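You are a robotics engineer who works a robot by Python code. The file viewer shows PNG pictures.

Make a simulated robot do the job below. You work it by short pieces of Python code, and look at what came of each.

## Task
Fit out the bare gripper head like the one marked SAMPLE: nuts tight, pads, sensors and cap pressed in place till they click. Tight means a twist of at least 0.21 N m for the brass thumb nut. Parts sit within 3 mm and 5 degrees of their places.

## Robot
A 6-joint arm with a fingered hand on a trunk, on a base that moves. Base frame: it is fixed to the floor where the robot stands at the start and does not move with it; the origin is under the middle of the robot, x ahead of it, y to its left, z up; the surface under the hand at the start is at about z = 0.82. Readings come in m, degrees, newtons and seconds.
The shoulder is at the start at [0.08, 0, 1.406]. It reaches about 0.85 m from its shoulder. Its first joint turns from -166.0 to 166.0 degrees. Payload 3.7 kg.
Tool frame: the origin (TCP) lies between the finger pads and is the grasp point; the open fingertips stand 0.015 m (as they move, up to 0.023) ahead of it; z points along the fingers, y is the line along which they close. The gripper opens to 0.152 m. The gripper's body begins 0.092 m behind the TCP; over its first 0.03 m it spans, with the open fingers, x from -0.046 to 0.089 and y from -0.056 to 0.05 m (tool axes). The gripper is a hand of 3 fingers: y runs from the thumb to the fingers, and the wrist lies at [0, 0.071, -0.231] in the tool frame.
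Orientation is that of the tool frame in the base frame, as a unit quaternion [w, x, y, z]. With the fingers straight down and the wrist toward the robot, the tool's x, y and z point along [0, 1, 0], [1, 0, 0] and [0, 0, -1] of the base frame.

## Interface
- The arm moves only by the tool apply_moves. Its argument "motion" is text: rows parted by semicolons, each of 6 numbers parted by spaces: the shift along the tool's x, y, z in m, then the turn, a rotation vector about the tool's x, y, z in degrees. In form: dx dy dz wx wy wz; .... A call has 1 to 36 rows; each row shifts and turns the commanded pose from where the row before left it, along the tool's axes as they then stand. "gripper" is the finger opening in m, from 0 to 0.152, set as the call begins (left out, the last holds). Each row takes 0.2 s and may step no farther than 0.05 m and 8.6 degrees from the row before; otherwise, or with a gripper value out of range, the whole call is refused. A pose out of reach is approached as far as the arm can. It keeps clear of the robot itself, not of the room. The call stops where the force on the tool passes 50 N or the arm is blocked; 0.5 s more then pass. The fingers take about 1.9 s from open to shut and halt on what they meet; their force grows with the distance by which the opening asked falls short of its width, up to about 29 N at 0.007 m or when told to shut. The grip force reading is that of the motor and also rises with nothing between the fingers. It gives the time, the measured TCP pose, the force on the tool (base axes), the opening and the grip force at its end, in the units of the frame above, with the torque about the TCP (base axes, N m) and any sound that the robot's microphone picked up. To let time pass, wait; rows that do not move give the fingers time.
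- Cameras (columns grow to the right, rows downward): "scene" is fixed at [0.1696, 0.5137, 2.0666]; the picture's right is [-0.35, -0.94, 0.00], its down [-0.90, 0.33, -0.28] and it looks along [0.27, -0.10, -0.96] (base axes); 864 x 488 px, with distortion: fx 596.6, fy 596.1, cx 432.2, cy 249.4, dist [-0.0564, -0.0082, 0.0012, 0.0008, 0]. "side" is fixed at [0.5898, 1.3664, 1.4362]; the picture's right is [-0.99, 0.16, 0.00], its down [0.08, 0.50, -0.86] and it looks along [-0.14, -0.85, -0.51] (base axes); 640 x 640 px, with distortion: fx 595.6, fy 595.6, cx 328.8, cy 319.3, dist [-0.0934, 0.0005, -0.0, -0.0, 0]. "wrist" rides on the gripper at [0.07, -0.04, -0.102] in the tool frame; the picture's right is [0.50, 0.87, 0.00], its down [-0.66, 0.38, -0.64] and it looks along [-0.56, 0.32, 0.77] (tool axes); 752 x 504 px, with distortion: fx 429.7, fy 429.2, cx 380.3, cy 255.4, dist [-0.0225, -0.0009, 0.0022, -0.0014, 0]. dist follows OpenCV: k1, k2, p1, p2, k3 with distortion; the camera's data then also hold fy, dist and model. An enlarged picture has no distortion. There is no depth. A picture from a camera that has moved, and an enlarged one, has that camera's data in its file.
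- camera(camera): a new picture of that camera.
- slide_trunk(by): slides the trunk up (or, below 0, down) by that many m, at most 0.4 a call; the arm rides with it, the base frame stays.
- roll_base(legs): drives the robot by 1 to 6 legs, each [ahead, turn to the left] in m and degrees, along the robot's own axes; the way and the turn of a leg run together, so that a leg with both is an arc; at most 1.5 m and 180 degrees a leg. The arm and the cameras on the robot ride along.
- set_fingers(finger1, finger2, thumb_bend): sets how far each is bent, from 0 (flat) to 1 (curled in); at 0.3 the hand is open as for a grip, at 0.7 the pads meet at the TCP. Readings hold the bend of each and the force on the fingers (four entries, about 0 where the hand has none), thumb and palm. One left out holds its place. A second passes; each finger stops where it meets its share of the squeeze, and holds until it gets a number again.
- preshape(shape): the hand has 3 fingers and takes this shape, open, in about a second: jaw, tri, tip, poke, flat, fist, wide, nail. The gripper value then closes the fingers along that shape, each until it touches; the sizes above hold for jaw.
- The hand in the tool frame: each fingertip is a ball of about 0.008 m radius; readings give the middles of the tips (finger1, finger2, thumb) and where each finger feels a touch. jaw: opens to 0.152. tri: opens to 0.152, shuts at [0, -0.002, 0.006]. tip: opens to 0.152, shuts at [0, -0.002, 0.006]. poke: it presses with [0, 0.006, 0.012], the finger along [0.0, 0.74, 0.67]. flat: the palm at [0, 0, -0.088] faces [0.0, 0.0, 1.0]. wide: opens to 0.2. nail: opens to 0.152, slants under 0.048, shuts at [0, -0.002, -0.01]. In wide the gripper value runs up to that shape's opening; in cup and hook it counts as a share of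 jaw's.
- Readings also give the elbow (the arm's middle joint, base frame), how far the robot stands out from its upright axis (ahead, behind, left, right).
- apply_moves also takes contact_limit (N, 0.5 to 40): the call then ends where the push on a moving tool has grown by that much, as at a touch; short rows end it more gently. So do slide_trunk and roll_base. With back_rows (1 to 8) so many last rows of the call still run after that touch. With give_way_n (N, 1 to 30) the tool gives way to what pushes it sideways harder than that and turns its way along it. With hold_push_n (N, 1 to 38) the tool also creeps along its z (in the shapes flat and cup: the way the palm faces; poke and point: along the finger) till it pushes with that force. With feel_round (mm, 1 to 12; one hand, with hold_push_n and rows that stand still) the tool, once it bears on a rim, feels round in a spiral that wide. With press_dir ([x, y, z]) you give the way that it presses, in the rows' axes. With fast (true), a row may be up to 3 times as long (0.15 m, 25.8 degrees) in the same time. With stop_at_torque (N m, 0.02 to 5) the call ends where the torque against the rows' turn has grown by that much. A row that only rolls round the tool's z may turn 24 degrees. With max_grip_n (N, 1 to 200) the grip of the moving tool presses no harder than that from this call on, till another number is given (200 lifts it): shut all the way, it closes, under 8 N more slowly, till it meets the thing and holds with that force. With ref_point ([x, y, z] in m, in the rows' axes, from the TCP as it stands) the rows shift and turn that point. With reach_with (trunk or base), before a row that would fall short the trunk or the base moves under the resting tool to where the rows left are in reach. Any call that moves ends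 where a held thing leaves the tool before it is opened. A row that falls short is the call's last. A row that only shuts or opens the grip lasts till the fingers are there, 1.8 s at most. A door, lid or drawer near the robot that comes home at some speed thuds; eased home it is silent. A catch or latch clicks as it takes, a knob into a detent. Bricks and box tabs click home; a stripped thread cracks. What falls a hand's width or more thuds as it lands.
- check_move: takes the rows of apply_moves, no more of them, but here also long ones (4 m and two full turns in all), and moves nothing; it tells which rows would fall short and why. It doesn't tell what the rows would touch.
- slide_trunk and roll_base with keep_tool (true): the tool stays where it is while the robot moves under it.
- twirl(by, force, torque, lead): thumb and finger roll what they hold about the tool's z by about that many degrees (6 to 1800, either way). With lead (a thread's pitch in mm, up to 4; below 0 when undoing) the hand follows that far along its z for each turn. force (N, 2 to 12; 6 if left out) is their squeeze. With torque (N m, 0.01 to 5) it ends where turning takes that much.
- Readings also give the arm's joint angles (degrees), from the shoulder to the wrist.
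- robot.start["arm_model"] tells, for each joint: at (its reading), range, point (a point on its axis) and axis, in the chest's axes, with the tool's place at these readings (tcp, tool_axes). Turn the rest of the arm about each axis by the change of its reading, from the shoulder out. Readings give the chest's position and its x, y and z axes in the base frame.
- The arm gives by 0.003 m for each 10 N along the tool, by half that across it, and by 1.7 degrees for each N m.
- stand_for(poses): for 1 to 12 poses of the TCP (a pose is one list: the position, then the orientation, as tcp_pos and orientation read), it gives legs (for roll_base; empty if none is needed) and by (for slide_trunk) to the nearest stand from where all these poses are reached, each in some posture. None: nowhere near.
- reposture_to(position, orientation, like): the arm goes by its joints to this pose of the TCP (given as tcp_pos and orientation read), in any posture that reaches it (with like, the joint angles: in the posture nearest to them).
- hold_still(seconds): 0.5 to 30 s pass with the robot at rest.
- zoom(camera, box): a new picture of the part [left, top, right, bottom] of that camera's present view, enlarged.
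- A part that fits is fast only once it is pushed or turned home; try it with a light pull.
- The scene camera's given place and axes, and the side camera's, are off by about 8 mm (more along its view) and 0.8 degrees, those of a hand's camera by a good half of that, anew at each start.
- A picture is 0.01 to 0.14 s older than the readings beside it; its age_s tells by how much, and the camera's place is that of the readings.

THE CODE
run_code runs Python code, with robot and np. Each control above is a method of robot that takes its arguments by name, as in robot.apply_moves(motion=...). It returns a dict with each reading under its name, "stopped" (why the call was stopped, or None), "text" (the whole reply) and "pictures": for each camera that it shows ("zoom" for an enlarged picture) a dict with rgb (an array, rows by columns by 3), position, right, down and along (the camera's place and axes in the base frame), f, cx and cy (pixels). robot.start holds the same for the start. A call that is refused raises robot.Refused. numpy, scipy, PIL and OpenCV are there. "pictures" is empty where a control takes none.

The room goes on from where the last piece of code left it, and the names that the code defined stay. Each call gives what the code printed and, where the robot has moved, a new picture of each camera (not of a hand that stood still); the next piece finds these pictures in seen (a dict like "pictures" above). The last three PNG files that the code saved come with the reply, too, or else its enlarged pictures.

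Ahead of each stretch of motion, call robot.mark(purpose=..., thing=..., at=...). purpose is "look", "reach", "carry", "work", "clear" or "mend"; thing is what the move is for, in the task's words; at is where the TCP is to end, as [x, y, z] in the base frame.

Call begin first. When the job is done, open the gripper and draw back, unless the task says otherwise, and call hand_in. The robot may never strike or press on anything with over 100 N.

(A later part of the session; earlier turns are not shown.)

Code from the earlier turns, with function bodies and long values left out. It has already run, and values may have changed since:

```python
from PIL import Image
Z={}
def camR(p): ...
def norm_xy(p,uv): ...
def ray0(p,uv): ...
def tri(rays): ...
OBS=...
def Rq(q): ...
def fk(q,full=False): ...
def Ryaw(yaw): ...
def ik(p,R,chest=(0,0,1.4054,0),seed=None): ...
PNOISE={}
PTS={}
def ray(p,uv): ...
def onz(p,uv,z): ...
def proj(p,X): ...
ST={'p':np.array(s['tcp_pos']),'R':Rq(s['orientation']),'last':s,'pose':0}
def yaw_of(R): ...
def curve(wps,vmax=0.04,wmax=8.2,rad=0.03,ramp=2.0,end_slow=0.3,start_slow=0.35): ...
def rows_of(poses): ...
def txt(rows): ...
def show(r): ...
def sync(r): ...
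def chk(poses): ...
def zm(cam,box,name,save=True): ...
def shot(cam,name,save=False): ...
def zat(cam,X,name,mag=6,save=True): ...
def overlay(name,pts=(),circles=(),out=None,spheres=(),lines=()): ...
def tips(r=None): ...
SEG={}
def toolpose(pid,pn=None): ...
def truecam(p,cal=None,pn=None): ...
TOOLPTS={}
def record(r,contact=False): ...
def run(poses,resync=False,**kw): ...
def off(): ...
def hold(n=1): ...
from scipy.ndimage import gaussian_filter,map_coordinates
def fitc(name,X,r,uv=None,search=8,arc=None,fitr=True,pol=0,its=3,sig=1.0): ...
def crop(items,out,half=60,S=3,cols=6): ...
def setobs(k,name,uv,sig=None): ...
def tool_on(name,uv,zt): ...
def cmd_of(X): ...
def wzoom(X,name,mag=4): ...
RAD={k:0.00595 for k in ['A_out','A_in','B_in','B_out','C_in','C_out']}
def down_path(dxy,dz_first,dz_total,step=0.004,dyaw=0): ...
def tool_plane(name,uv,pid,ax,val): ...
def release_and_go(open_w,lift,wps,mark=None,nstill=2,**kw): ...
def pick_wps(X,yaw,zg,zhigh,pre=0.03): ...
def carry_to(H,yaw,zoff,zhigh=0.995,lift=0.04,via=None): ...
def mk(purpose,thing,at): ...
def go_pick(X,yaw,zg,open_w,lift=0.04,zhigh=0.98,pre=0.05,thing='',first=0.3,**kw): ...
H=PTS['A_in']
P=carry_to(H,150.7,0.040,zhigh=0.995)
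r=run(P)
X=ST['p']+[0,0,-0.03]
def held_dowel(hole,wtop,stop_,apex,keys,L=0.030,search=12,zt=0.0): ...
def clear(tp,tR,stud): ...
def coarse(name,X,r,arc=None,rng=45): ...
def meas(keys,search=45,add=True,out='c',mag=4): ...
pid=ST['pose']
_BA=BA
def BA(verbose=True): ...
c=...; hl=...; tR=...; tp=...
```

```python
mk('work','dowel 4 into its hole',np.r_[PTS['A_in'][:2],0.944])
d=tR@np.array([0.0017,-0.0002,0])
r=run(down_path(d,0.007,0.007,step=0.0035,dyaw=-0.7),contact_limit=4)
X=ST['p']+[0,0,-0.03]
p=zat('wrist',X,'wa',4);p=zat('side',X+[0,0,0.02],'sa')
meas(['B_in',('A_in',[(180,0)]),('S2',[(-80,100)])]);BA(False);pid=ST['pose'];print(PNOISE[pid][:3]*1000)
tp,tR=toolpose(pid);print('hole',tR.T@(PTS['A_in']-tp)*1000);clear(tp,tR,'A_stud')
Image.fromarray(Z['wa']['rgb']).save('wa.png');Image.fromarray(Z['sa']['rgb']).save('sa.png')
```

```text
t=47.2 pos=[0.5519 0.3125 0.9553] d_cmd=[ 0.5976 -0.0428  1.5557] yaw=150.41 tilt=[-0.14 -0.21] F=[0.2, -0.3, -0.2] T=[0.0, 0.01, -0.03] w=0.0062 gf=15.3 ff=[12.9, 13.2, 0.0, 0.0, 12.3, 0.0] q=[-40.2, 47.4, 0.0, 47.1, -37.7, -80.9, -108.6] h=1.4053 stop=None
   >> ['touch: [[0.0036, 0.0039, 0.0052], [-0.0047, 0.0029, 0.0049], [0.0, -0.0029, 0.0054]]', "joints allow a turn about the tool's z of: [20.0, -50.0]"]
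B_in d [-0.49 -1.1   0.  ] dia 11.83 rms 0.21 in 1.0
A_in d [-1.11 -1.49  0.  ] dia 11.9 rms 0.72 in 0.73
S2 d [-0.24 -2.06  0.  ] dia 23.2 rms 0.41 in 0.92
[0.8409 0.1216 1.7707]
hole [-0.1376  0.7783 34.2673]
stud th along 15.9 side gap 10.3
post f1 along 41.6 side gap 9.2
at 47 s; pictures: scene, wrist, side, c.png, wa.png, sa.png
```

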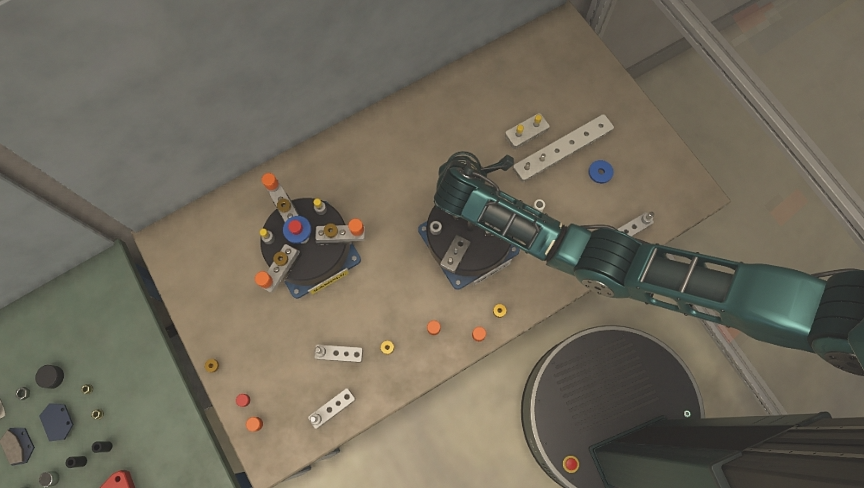

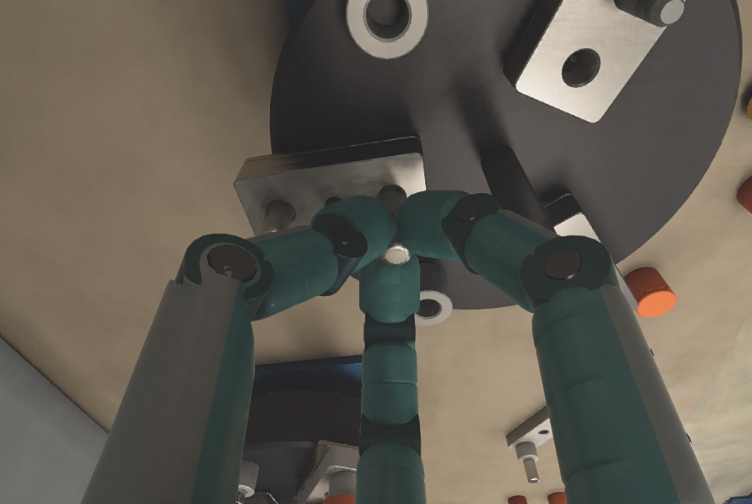

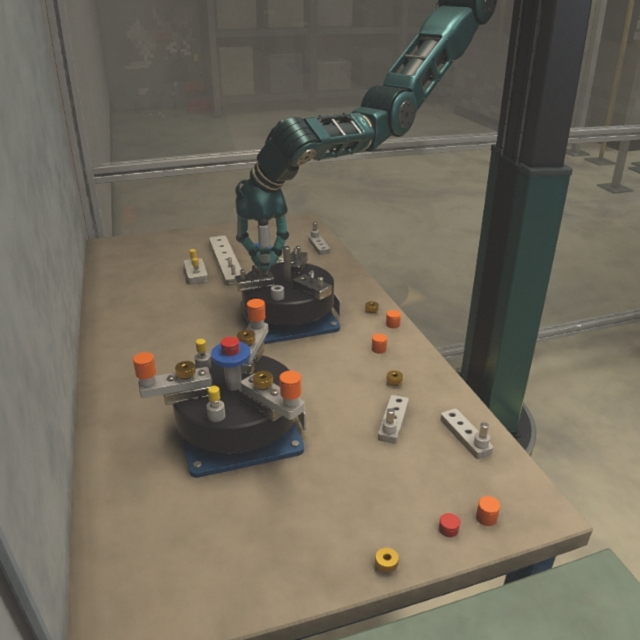

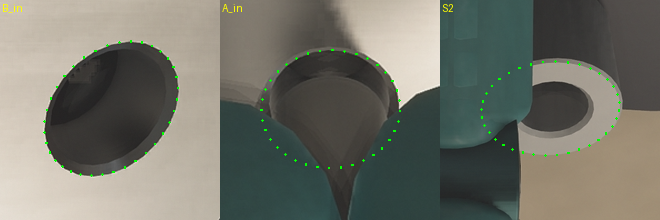

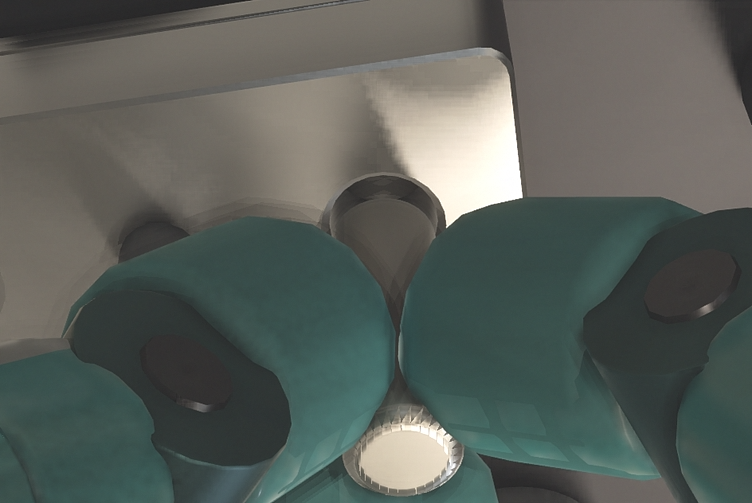

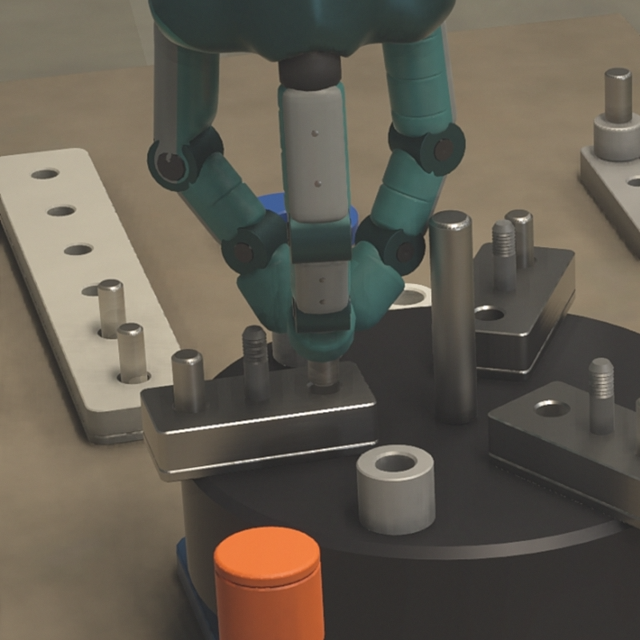

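```python
d=tR@np.array([0.0,-0.0003,0])
r=run(down_path(d,0.004,0.013,step=0.0033),contact_limit=5)
X=ST['p']+[0,0,-0.01]
p=zat('wrist',X,'wa',2.5);p=zat('side',X,'sa')
```

```text
t=48.7 pos=[0.5521 0.312  0.9413] d_cmd=[ 0.5372 -0.3938  0.5557] yaw=150.41 tilt=[-0.1  -0.06] F=[0.2, 0.2, -0.1] T=[0.0, -0.03, 0.05] w=0.0062 gf=14.9 ff=[12.9, 13.7, 0.1, 0.0, 12.4, 0.0] q=[-40.3, 47.5, 0.0, 43.9, -38.1, -78.4, -106.6] h=1.4053 stop=None
   >> ['touch: [[0.0042, 0.0038, 0.0049], [-0.0057, 0.0025, 0.0046], [0.0, -0.003, 0.0063]]', "joints allow a turn about the tool's z of: [20.0, -50.0]"]
at 49 s; pictures: scene, wrist, side, wa.png, sa.png
```

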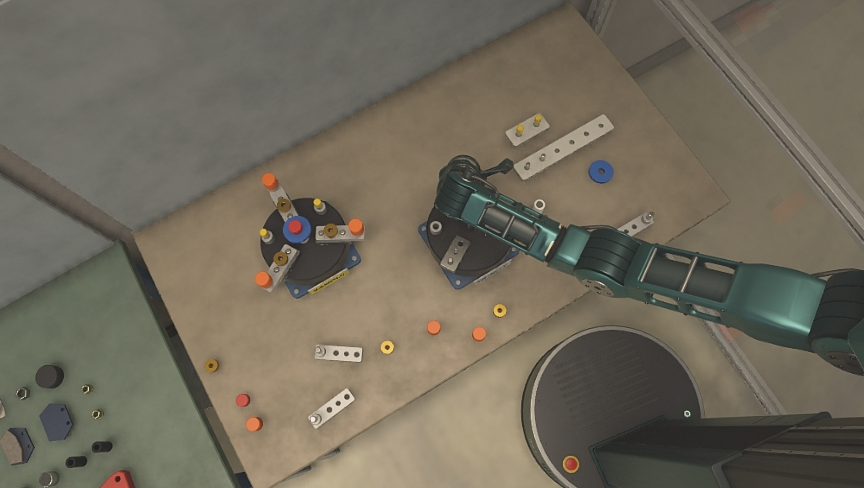

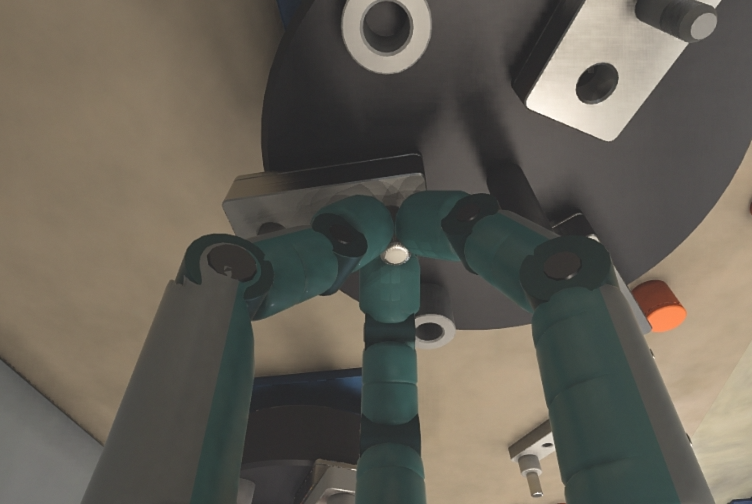

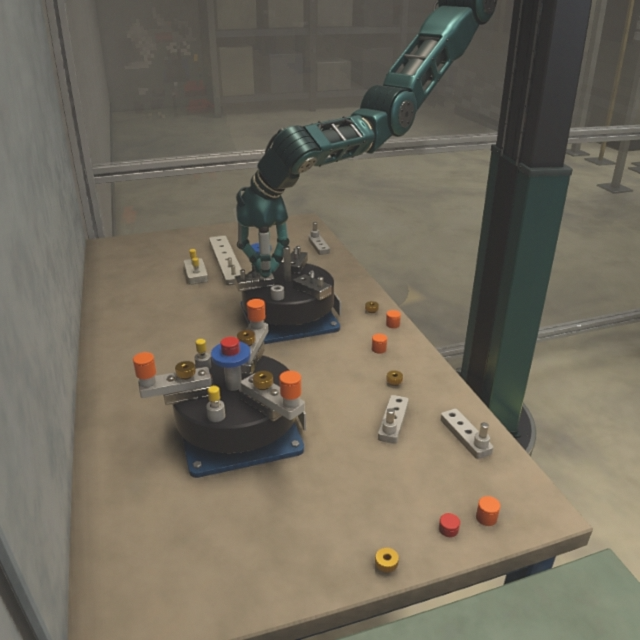

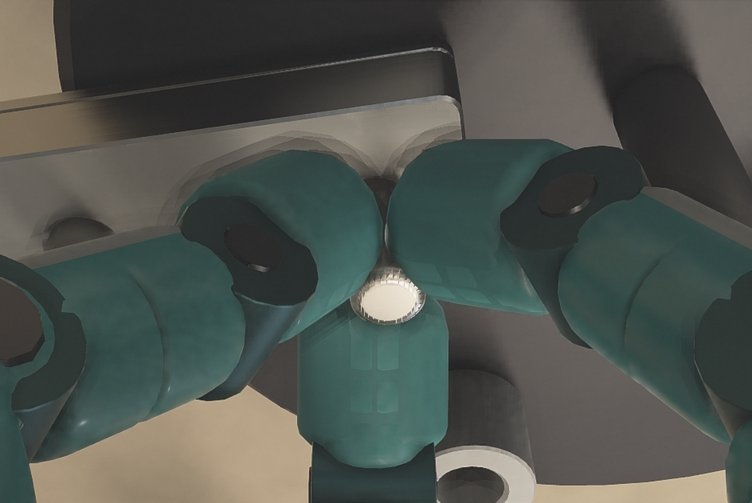

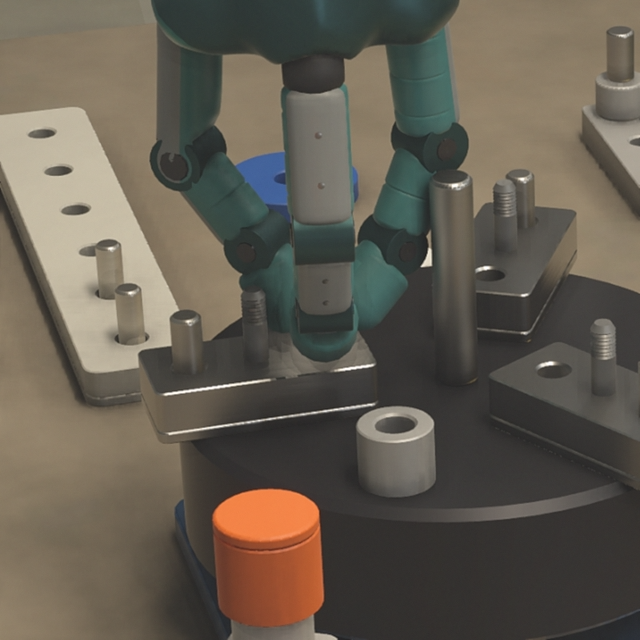

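```python
mk('clear','dowel 4',ST['p']+[0,0,0.04]);r=run(hold(1),gripper=0.016)
r=go_pick(PTS['d5'],150,PTS['d5'][2]+0.0015,0.018,lift=0.055,zhigh=0.99,thing='dowel 5')
p=zat('wrist',ST['p']+[0,0,-0.008],'wb',3);p=zat('side',PTS['post']+[0,0,-0.03],'sb',6,False)
r=run(hold(1),gripper=0.0,max_grip_n=15)
assert 0.004<r['width']<0.010
H=PTS['C_in']
mk('carry','dowel 5 to the inner hole of the left slide',np.r_[H[:2],0.941])
P=carry_to(H,150.2,0.039,zhigh=1.022,via=[(np.array([0.545,0.21,1.022]),150,0.06)]);chk(P)
r=run(P)
X=ST['p']+[0,0,-0.03]
p=zat('wrist',X,'wa',4);p=zat('side',X+[0,0,0.02],'sa')
```

```text
t=49.9 pos=[0.5515 0.3117 0.9427] d_cmd=[-0.0628 -0.6938  1.9557] yaw=150.41 tilt=[-0.2  -0.12] F=[0.6, -0.7, -0.1] T=[0.02, -0.01, -0.02] w=0.0166 gf=0.2 ff=[0.3, 0.1, 0.0, 0.0, 0.0, 0.0] q=[-40.3, 47.4, 0.0, 43.9, -38.0, -78.4, -106.6] h=1.4052 stop=None
   >> ['mean force: [0.67, -0.05, 0.34]', 'touch: [[0.0298, 0.0278, -0.0217], -, -]', "joints allow a turn about the tool's z of: [20.0, -50.0]"]
t=52.8 pos=[0.625  0.0759 0.8554] d_cmd=[ 0.8997  0.1614 -0.0091] yaw=150.41 tilt=[-0.1  -0.06] F=[-0.3, -0.2, 0.2] T=[-0.03, 0.05, -0.04] w=0.0188 gf=0.1 ff=[0.1, 0.0, 0.0, 0.0, 0.2, 0.0] q=[-13.0, 39.4, 0.0, 41.2, -32.7, -53.8, -124.0] h=1.4053 stop=None
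   >> ["joints allow a turn about the tool's z of: [20.0, -30.0]"]
t=53.9 pos=[0.625  0.0748 0.8549] d_cmd=[ 0.8997 -0.9386 -0.5091] yaw=150.41 tilt=[-0.2  -0.12] F=[0.0, 0.1, 1.2] T=[-0.03, 0.01, -0.02] w=0.008 gf=14.7 ff=[11.9, 12.3, 0.0, 0.1, 12.1, 0.0] q=[-12.9, 39.2, 0.0, 41.4, -32.7, -53.8, -124.2] h=1.4052 stop=None
   >> ['mean force: [-0.21, -0.38, 0.26]', 'touch: [[0.0047, 0.002, 0.0051], [-0.0027, 0.0024, 0.005], [0.0005, -0.0049, 0.0048]]', "joints allow a turn about the tool's z of: [20.0, -30.0]"]
14 rows; every row is in reach
fingertips at the last pose, as now bent (base frame): [[0.471, 0.334, 0.955], [0.48, 0.348, 0.955], [0.489, 0.334, 0.955]]
t=57.2 pos=[0.4781 0.3387 0.9604] d_cmd=[-1.7913 -1.3736  0.9333] yaw=150.41 tilt=[-0.14 -0.21] F=[-0.6, -0.2, 0.2] T=[0.0, 0.0, 0.04] w=0.008 gf=14.9 ff=[12.6, 12.3, 0.0, 0.1, 12.8, 0.0] q=[-48.0, 38.8, 0.0, 65.1, -38.9, -93.0, -108.4] h=1.4052 stop=None
   >> ['touch: [[0.0049, 0.0018, 0.0047], [-0.0038, 0.0017, 0.005], [0.0008, -0.0066, 0.0046]]', "joints allow a turn about the tool's z of: [50.0, -60.0]"]
at 57 s; pictures: scene, wrist, side, wb.png, wa.png, sa.png
```

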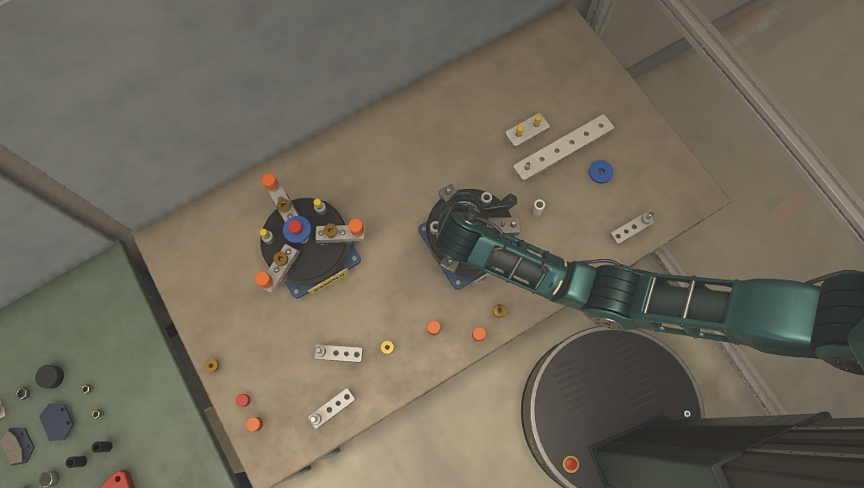

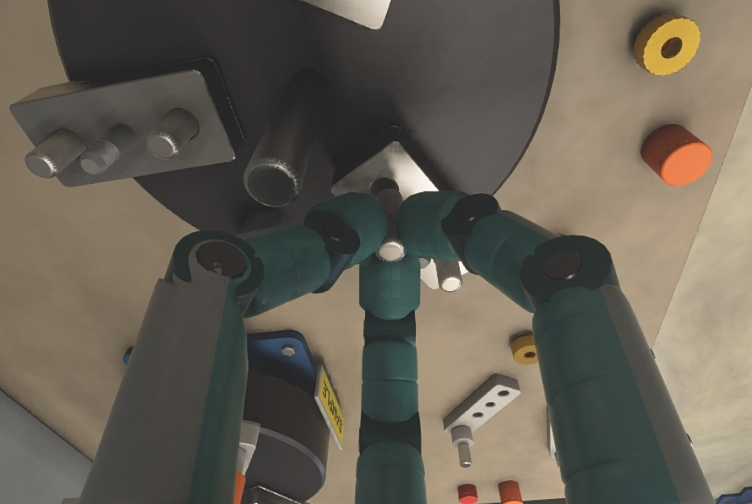

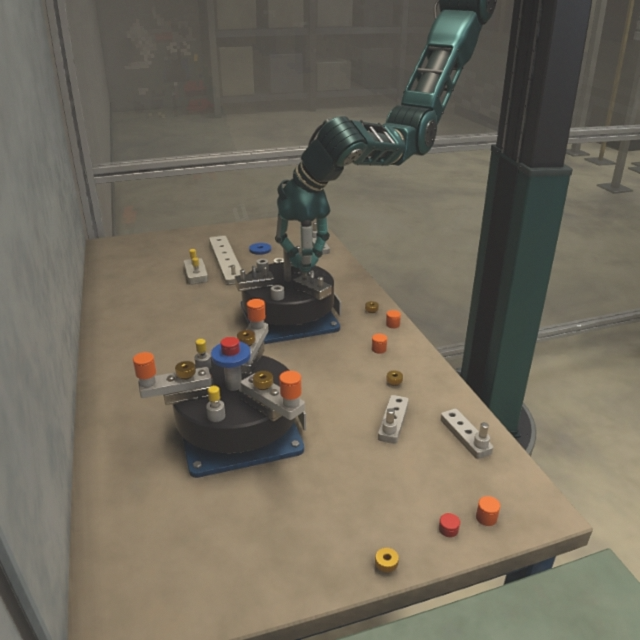

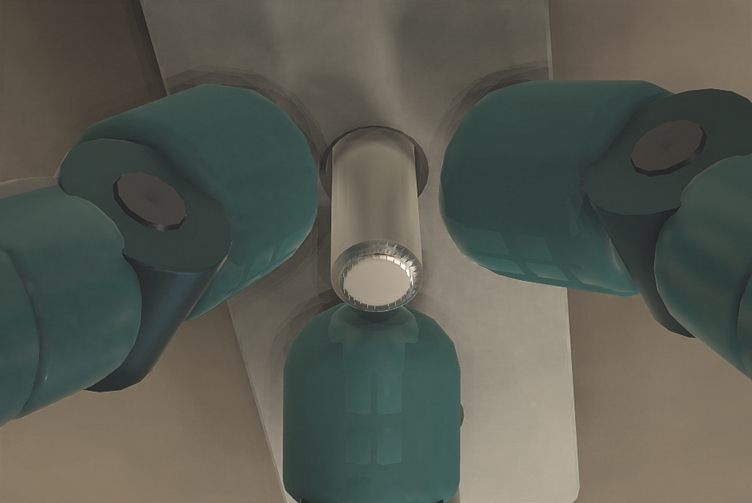

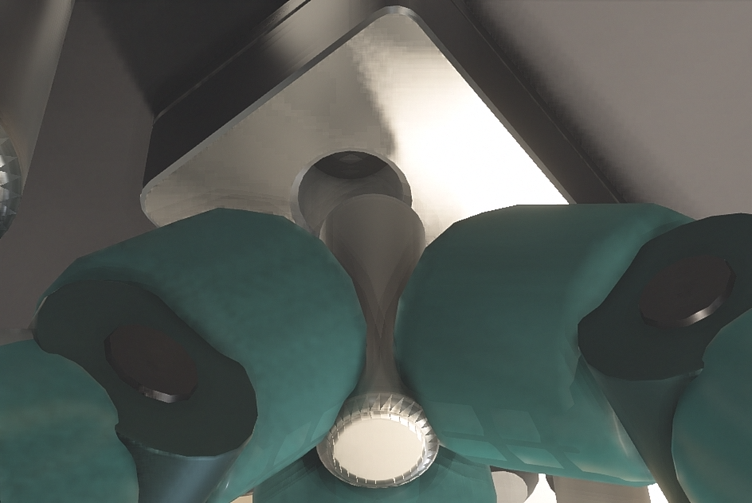

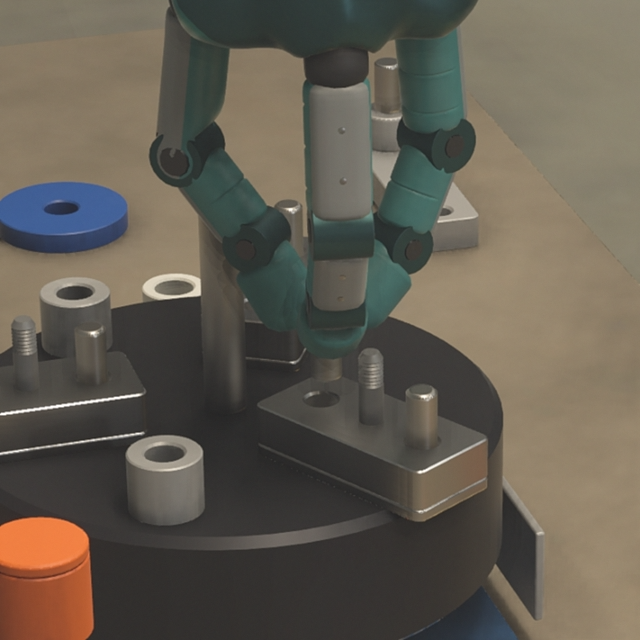

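```python
RAD.update(nut1=0.00513,nut2=0.00513,nut3=0.00513,post=0.0058)
for k in ['A_out','A_in','B_in','B_out','C_in','C_out']:
    pass
tp,tR,top,c,hl=held_dowel('C_in',(377.5,447),None,(374,194),[('C_in',[(160,0)]),'nut1','post'],zt=0.0012,search=45)
clear(tp+tR@np.r_[(hl-c)[:2],0],tR,'C_stud')
```

```text
C_in d [1.91 0.3  0.  ] dia 11.9 rms 0.63 in 0.82
nut1 d [2.5  0.64 0.  ] dia 10.24 rms 0.08 in 1.0
post d [1.98 0.16 0.  ] dia 11.49 rms 0.7 in 0.77
pose dev [-1.7208 -1.0313  0.9337] [-0.1174  0.1022  0.0791] seg [-0.0708 -0.7515  0.8534]
top [ 0.152  -0.0302  1.2212] end [ 0.816  -0.4093 31.2212] hole [-1.2236 -1.5403 38.9671]
stud f2 along 15.8 side gap 10.1
post th along 41.6 side gap 9.3
at 57 s; pictures: c.png, sa_o.png
```

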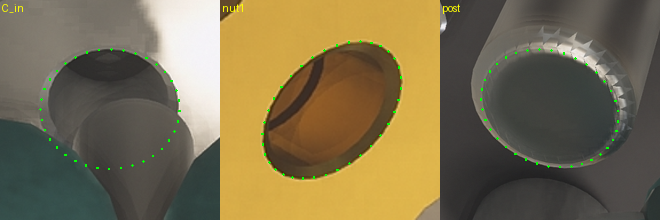

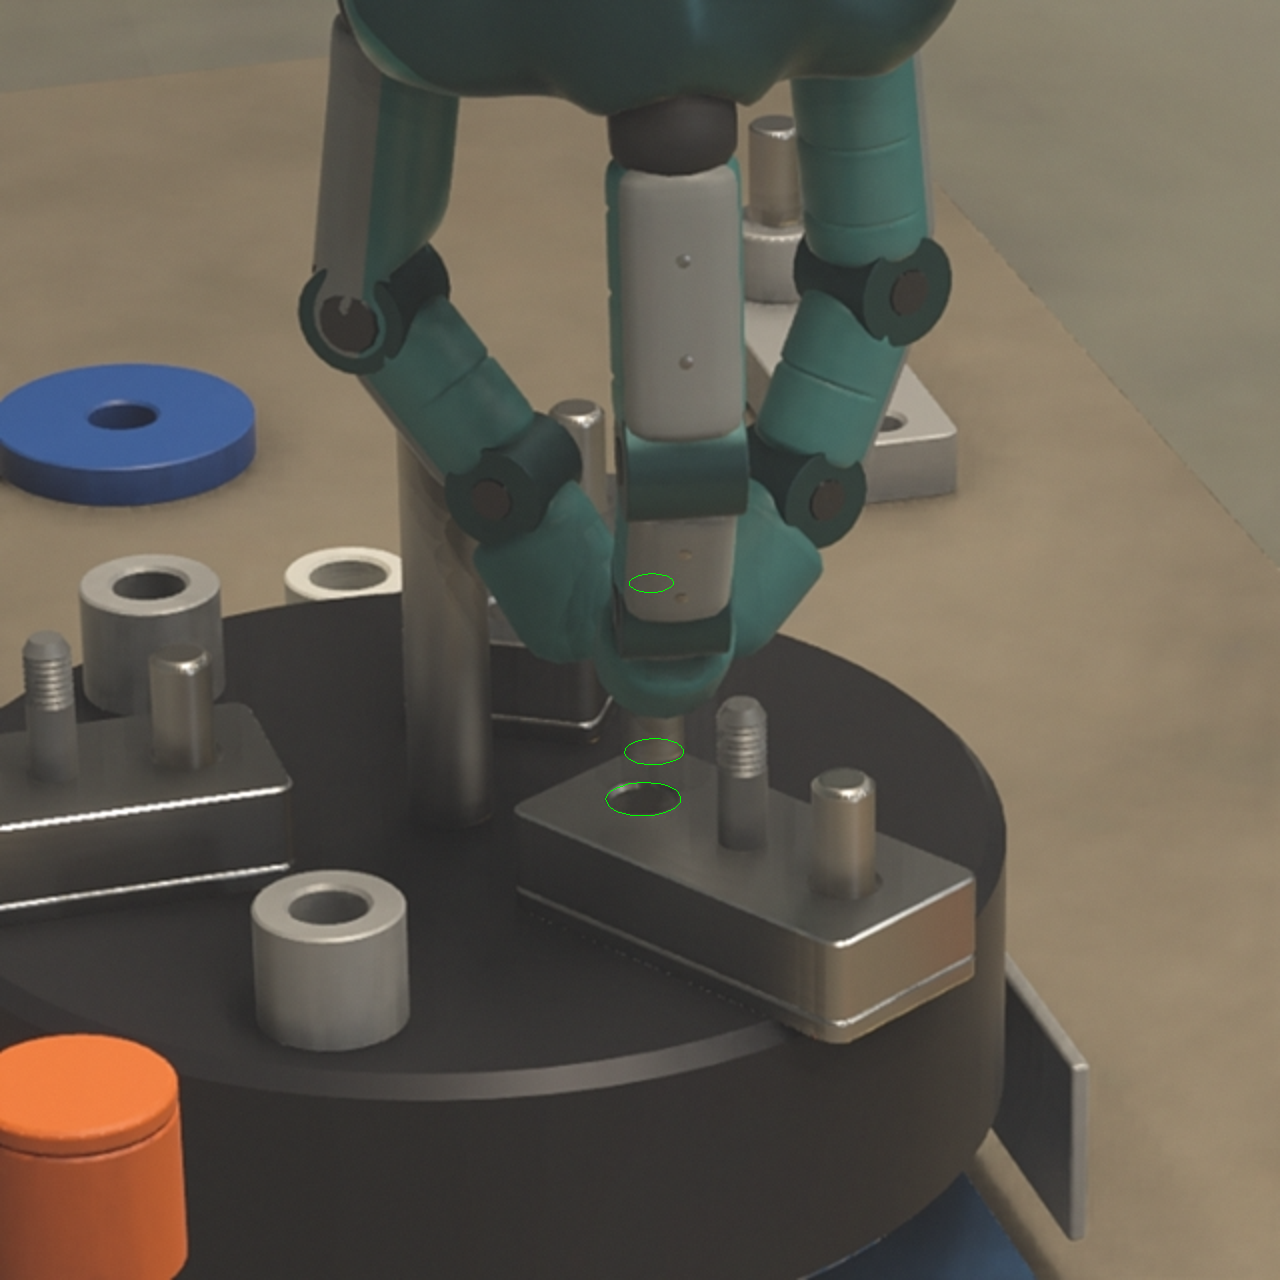

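```python
mk('work','dowel 5 into its hole',np.r_[PTS['C_in'][:2],0.941])
d=tR@np.r_[(hl-c)[:2]*0.9,0]
r=run(down_path(d,0.0045,0.0045,step=0.0023),contact_limit=4)
meas([('C_in',[(185,355)]),'nut1','post']);BA(False);pid=ST['pose'];print(PNOISE[pid][:3]*1000)
tp,tR=toolpose(pid);hl=tR.T@(PTS['C_in']-tp);print('hole',hl*1000,'end',c*1000);clear(tp,tR,'C_stud')
p=zat('wrist',ST['p']+[0,0,-0.03],'wb',4)
if np.linalg.norm((hl-c)[:2])<0.0009:
    r=run(down_path(tR@np.r_[(hl-c)[:2]*0.8,0],0.002,0.013,step=0.0033),contact_limit=5)
p=zat('side',ST['p'],'sa')
```

```text
t=58.1 pos=[0.4812 0.3398 0.9563] d_cmd=[-0.4854 -1.3631  1.3333] yaw=150.26 tilt=[-0.2  -0.12] F=[0.3, 0.1, 0.0] T=[0.02, 0.0, 0.03] w=0.008 gf=15.1 ff=[12.7, 12.4, 0.1, 0.1, 13.0, 0.1] q=[-47.9, 39.3, 0.0, 63.4, -38.9, -92.0, -107.7] h=1.4052 stop=None
   >> ['touch: [[0.0053, 0.0009, 0.0051], [-0.0021, 0.002, 0.0054], [0.0012, -0.0066, 0.0051]]', "joints allow a turn about the tool's z of: [50.0, -60.0]"]
C_in d [0.68 0.2  0.  ] dia 11.9 rms 0.47 in 0.79
nut1 d [1.55 0.65 0.  ] dia 10.22 rms 0.17 in 1.0
post d [0.55 0.11 0.  ] dia 11.41 rms 0.71 in 0.72
[-0.6815 -1.2211  1.3144]
hole [ 0.9831  0.3765 34.8401] end [ 0.816  -0.4093 31.2212]
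stud f2 along 16.1 side gap 10.9
post th along 40.9 side gap 9.4
t=59.6 pos=[0.48   0.341  0.9423] d_cmd=[-1.0732 -0.3591  0.3333] yaw=150.26 tilt=[-0.2  -0.12] F=[-1.7, 0.3, 0.6] T=[-0.04, 0.04, 0.05] w=0.0081 gf=15.1 ff=[14.0, 12.3, 0.0, 0.0, 14.1, 0.1] q=[-47.8, 39.2, 0.0, 60.4, -38.8, -89.7, -105.9] h=1.4052 stop=None
   >> ['touch: [[0.0051, 0.0015, 0.0047], [-0.0029, 0.0024, 0.0052], [0.0008, -0.0057, 0.0049]]', "joints allow a turn about the tool's z of: [40.0, -60.0]"]
at 60 s; pictures: scene, wrist, side, c.png, wb.png, sa.png
```

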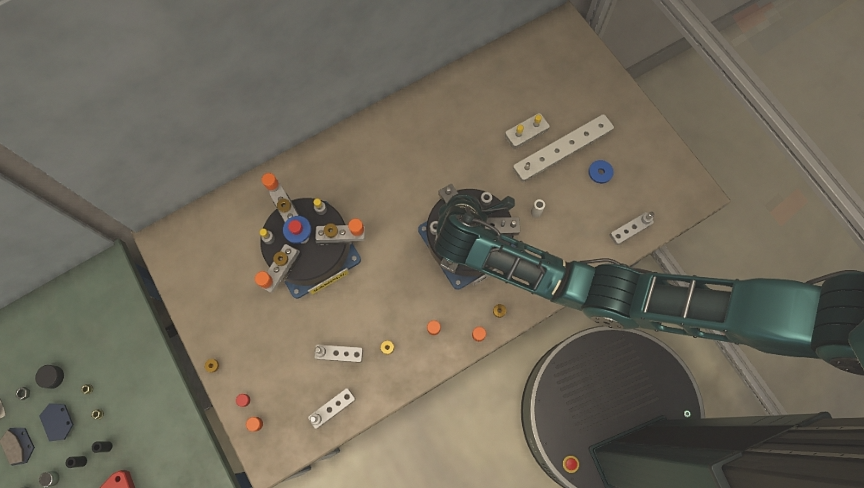

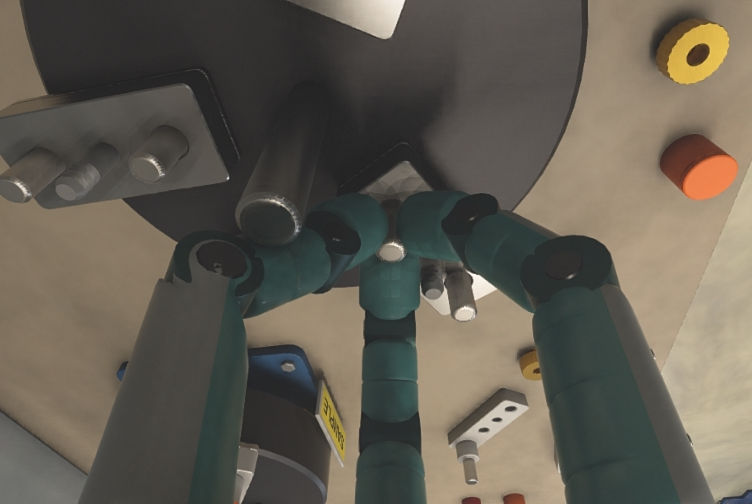

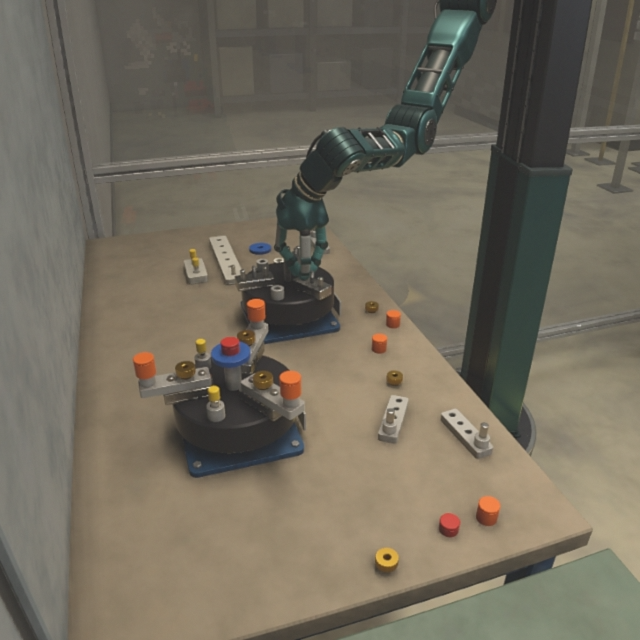

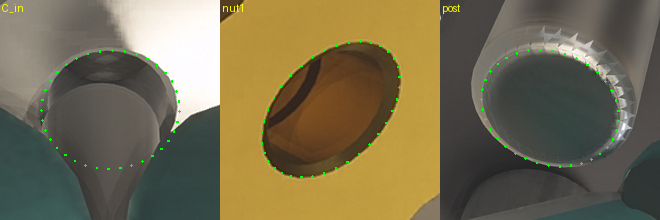

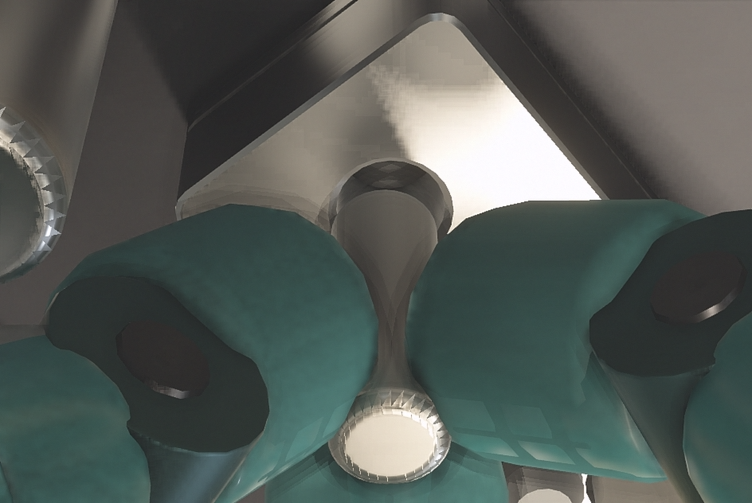

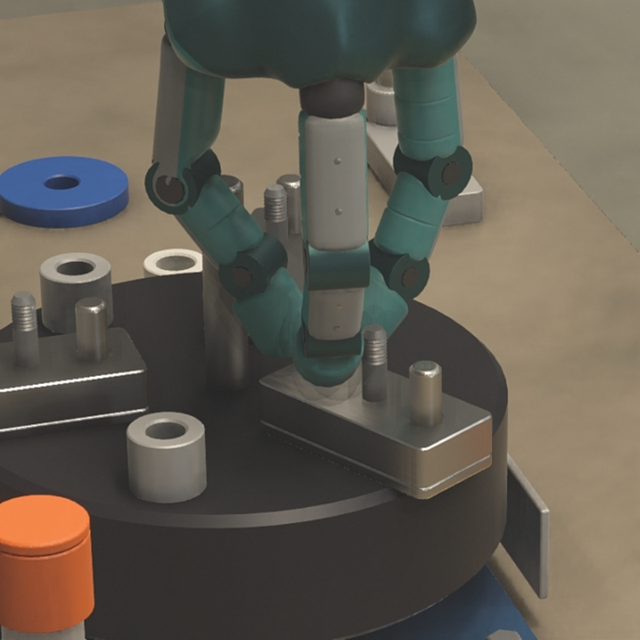

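```python
mk('clear','dowel 5',ST['p']+[0,0,0.04]);r=run(hold(1),gripper=0.016)
X=PTS['d6'];tg=cmd_of(X+[0,0,0.0015]);p0=ST['p'].copy();mk('reach','dowel 6',tg)
P=curve([(p0+[0,0,0.075],150.2,0.022),(np.array([0.56,0.21,1.005]),150,0.05),(tg+[0,0,0.055],150,0.025),(tg,150)],end_slow=0.15,ramp=3,start_slow=0.25)
r=run(P,gripper=0.018)
p=zat('wrist',ST['p']+[0,0,-0.008],'wb',3)
r=run(hold(1),gripper=0.0,max_grip_n=15)
assert 0.004<r['width']<0.010
H=PTS['B_in']
mk('carry','dowel 6 to the inner hole of the near slide',np.r_[H[:2],0.941])
def slow_tail(P,n=3,dz=0.008):
    # end with a few short rows straight down
    pe,ye=P[-1];Q=[(p,y) for p,y in P[:-1] if not (np.linalg.norm((p-pe)[:2])<1e-4 and p[2]<pe[2]+dz+0.002)]
    return Q+[(pe+[0,0,dz*(1-(i/n))**1.5],ye) for i in range(n+1)]
P=slow_tail(carry_to(H,150.2,0.038,zhigh=1.0));chk(P)
r=run(P)
X=ST['p']+[0,0,-0.03]
p=zat('wrist',X,'wa',4);p=zat('side',X+[0,0,0.02],'sa')
```

```text
t=60.8 pos=[0.4805 0.3411 0.9421] d_cmd=[-0.5732 -0.2591  0.1333] yaw=150.41 tilt=[-0.1  -0.06] F=[-0.1, 0.7, 0.3] T=[-0.01, 0.01, 0.01] w=0.0158 gf=0.1 ff=[0.0, 0.1, 0.1, 0.1, 0.1, 0.0] q=[-47.9, 39.2, 0.0, 60.5, -38.9, -89.7, -105.9] h=1.4052 stop=None
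   >> ['mean force: [-0.47, -0.02, 0.1]', "joints allow a turn about the tool's z of: [40.0, -60.0]"]
t=64.1 pos=[0.6173 0.1166 0.8556] d_cmd=[ 0.1976 -0.4855  0.1355] yaw=150.26 tilt=[-0.2  -0.12] F=[0.1, 0.1, 0.5] T=[-0.02, -0.03, 0.0] w=0.0198 gf=0.1 ff=[0.0, 0.1, 0.0, 0.0, 0.1, 0.0] q=[-17.7, 40.6, 0.0, 38.8, -35.1, -55.4, -118.5] h=1.4052 stop=None
   >> ["joints allow a turn about the tool's z of: [10.0, -30.0]"]
t=65.2 pos=[0.6173 0.1167 0.8554] d_cmd=[ 0.1976 -0.3855 -0.0645] yaw=150.41 tilt=[-0.14 -0.21] F=[-0.5, -0.6, 0.0] T=[-0.01, -0.03, 0.01] w=0.0082 gf=15.0 ff=[9.4, 9.0, 0.0, 0.0, 9.3, 0.0] q=[-17.7, 40.7, 0.0, 38.6, -35.2, -55.4, -118.4] h=1.4052 stop=None
   >> ['mean force: [-0.06, 0.05, 0.02]', 'touch: [[0.0052, 0.0022, 0.0054], [-0.0039, 0.0024, 0.0049], [0.0005, -0.0053, 0.0055]]', "joints allow a turn about the tool's z of: [10.0, -30.0]"]
13 rows; every row is in reach
fingertips at the last pose, as now bent (base frame): [[0.485, 0.259, 0.954], [0.494, 0.274, 0.954], [0.503, 0.259, 0.954]]
t=68.3 pos=[0.4932 0.2633 0.9588] d_cmd=[-0.223  -1.7163  0.3241] yaw=150.26 tilt=[-0.2  -0.12] F=[0.3, 0.0, -1.0] T=[0.01, 0.01, 0.02] w=0.0089 gf=15.1 ff=[12.6, 11.7, 0.0, 0.0, 12.7, 0.0] q=[-40.3, 30.8, 0.0, 79.7, -37.2, -93.7, -118.3] h=1.4052 stop=None
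   >> ['touch: [[0.0062, 0.0015, 0.0052], [-0.0047, 0.0019, 0.0051], [0.0014, -0.0054, 0.0045]]', "joints allow a turn about the tool's z of: [40.0, -50.0]"]
at 68 s; pictures: scene, wrist, side, wb.png, wa.png, sa.png
```

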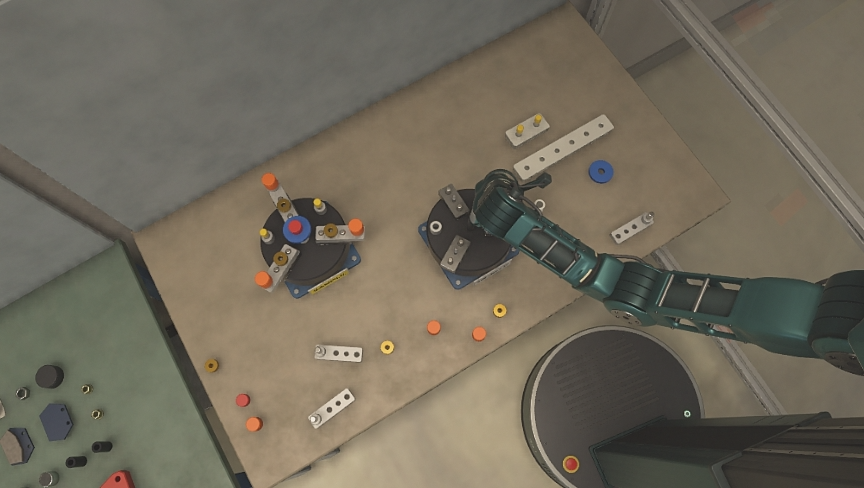

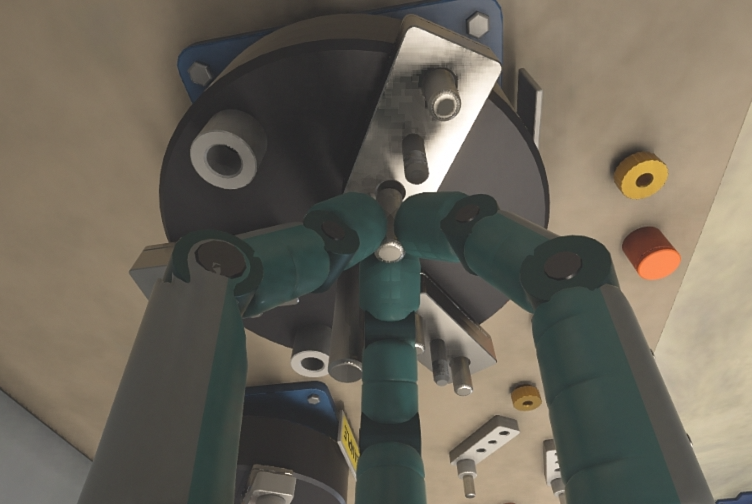

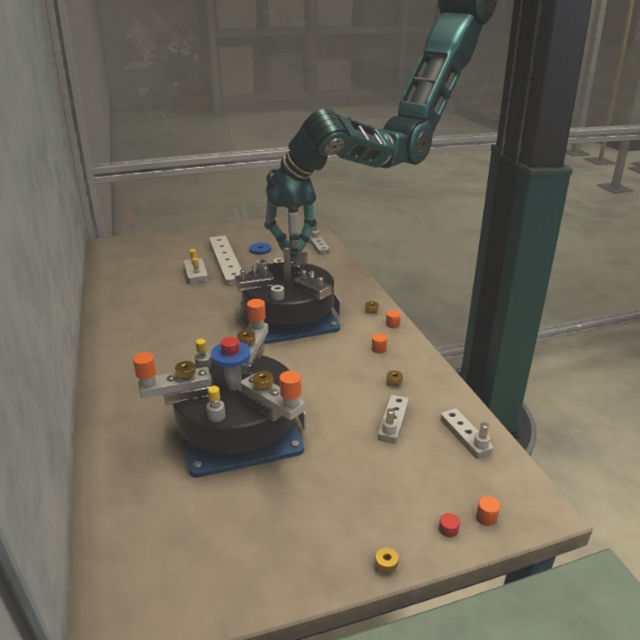

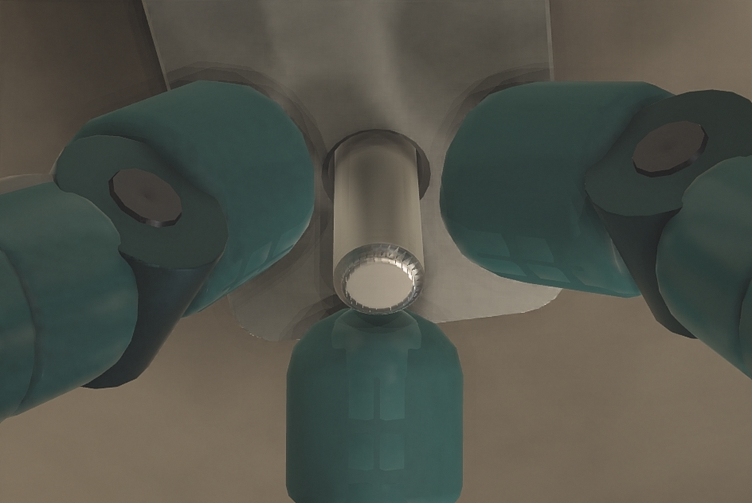

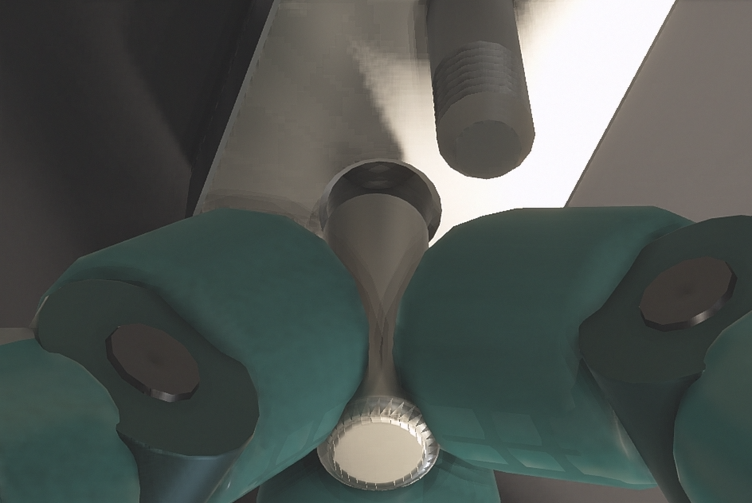

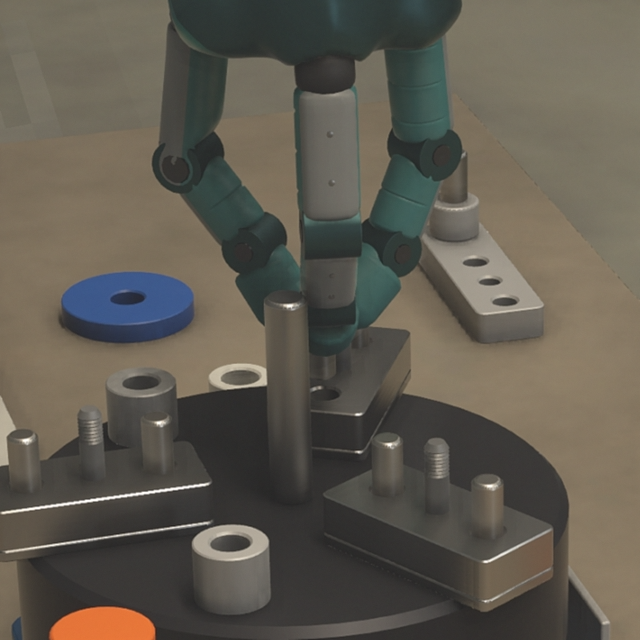

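```python
tp,tR,top,c,hl=held_dowel('B_in',(378,451),None,(378,193),[('B_in',[(160,20)]),'nut1','S1','nut2'],zt=0.001,search=45)
clear(tp+tR@np.r_[(hl-c)[:2],0],tR,'B_stud')
if np.linalg.norm((hl-c)[:2])<0.0013:
    mk('work','dowel 6 into its hole',np.r_[PTS['B_in'][:2],0.941])
    r=run(down_path(tR@np.r_[(hl-c)[:2]*0.85,0],0.003,0.0165,step=0.0033),contact_limit=5)
    p=zat('side',ST['p'],'sb')
```

```text
B_in d [-0.61  0.77  0.  ] dia 11.9 rms 0.56 in 0.71
nut1 d [-0.23  0.77  0.  ] dia 10.25 rms 0.03 in 1.0
S1 d [-0.22  0.62  0.  ] dia 23.09 rms 0.36 in 0.85
nut2 d [0.01 2.08 0.  ] dia 10.26 rms 0.09 in 1.0
pose dev [ 0.3713 -1.1776  0.3521] [-0.0905  0.1462  0.0967] seg [-0.1196 -0.8824  0.85  ]
top [-0.2265 -0.1287  1.0072] end [ 1.0109 -0.5121 31.0072] hole [-0.111   0.6754 37.4576]
stud f1 along 17.5 side gap 10.7
post f2 along 40.0 side gap 8.3
at 68 s; pictures: c.png, sa_o.png
```

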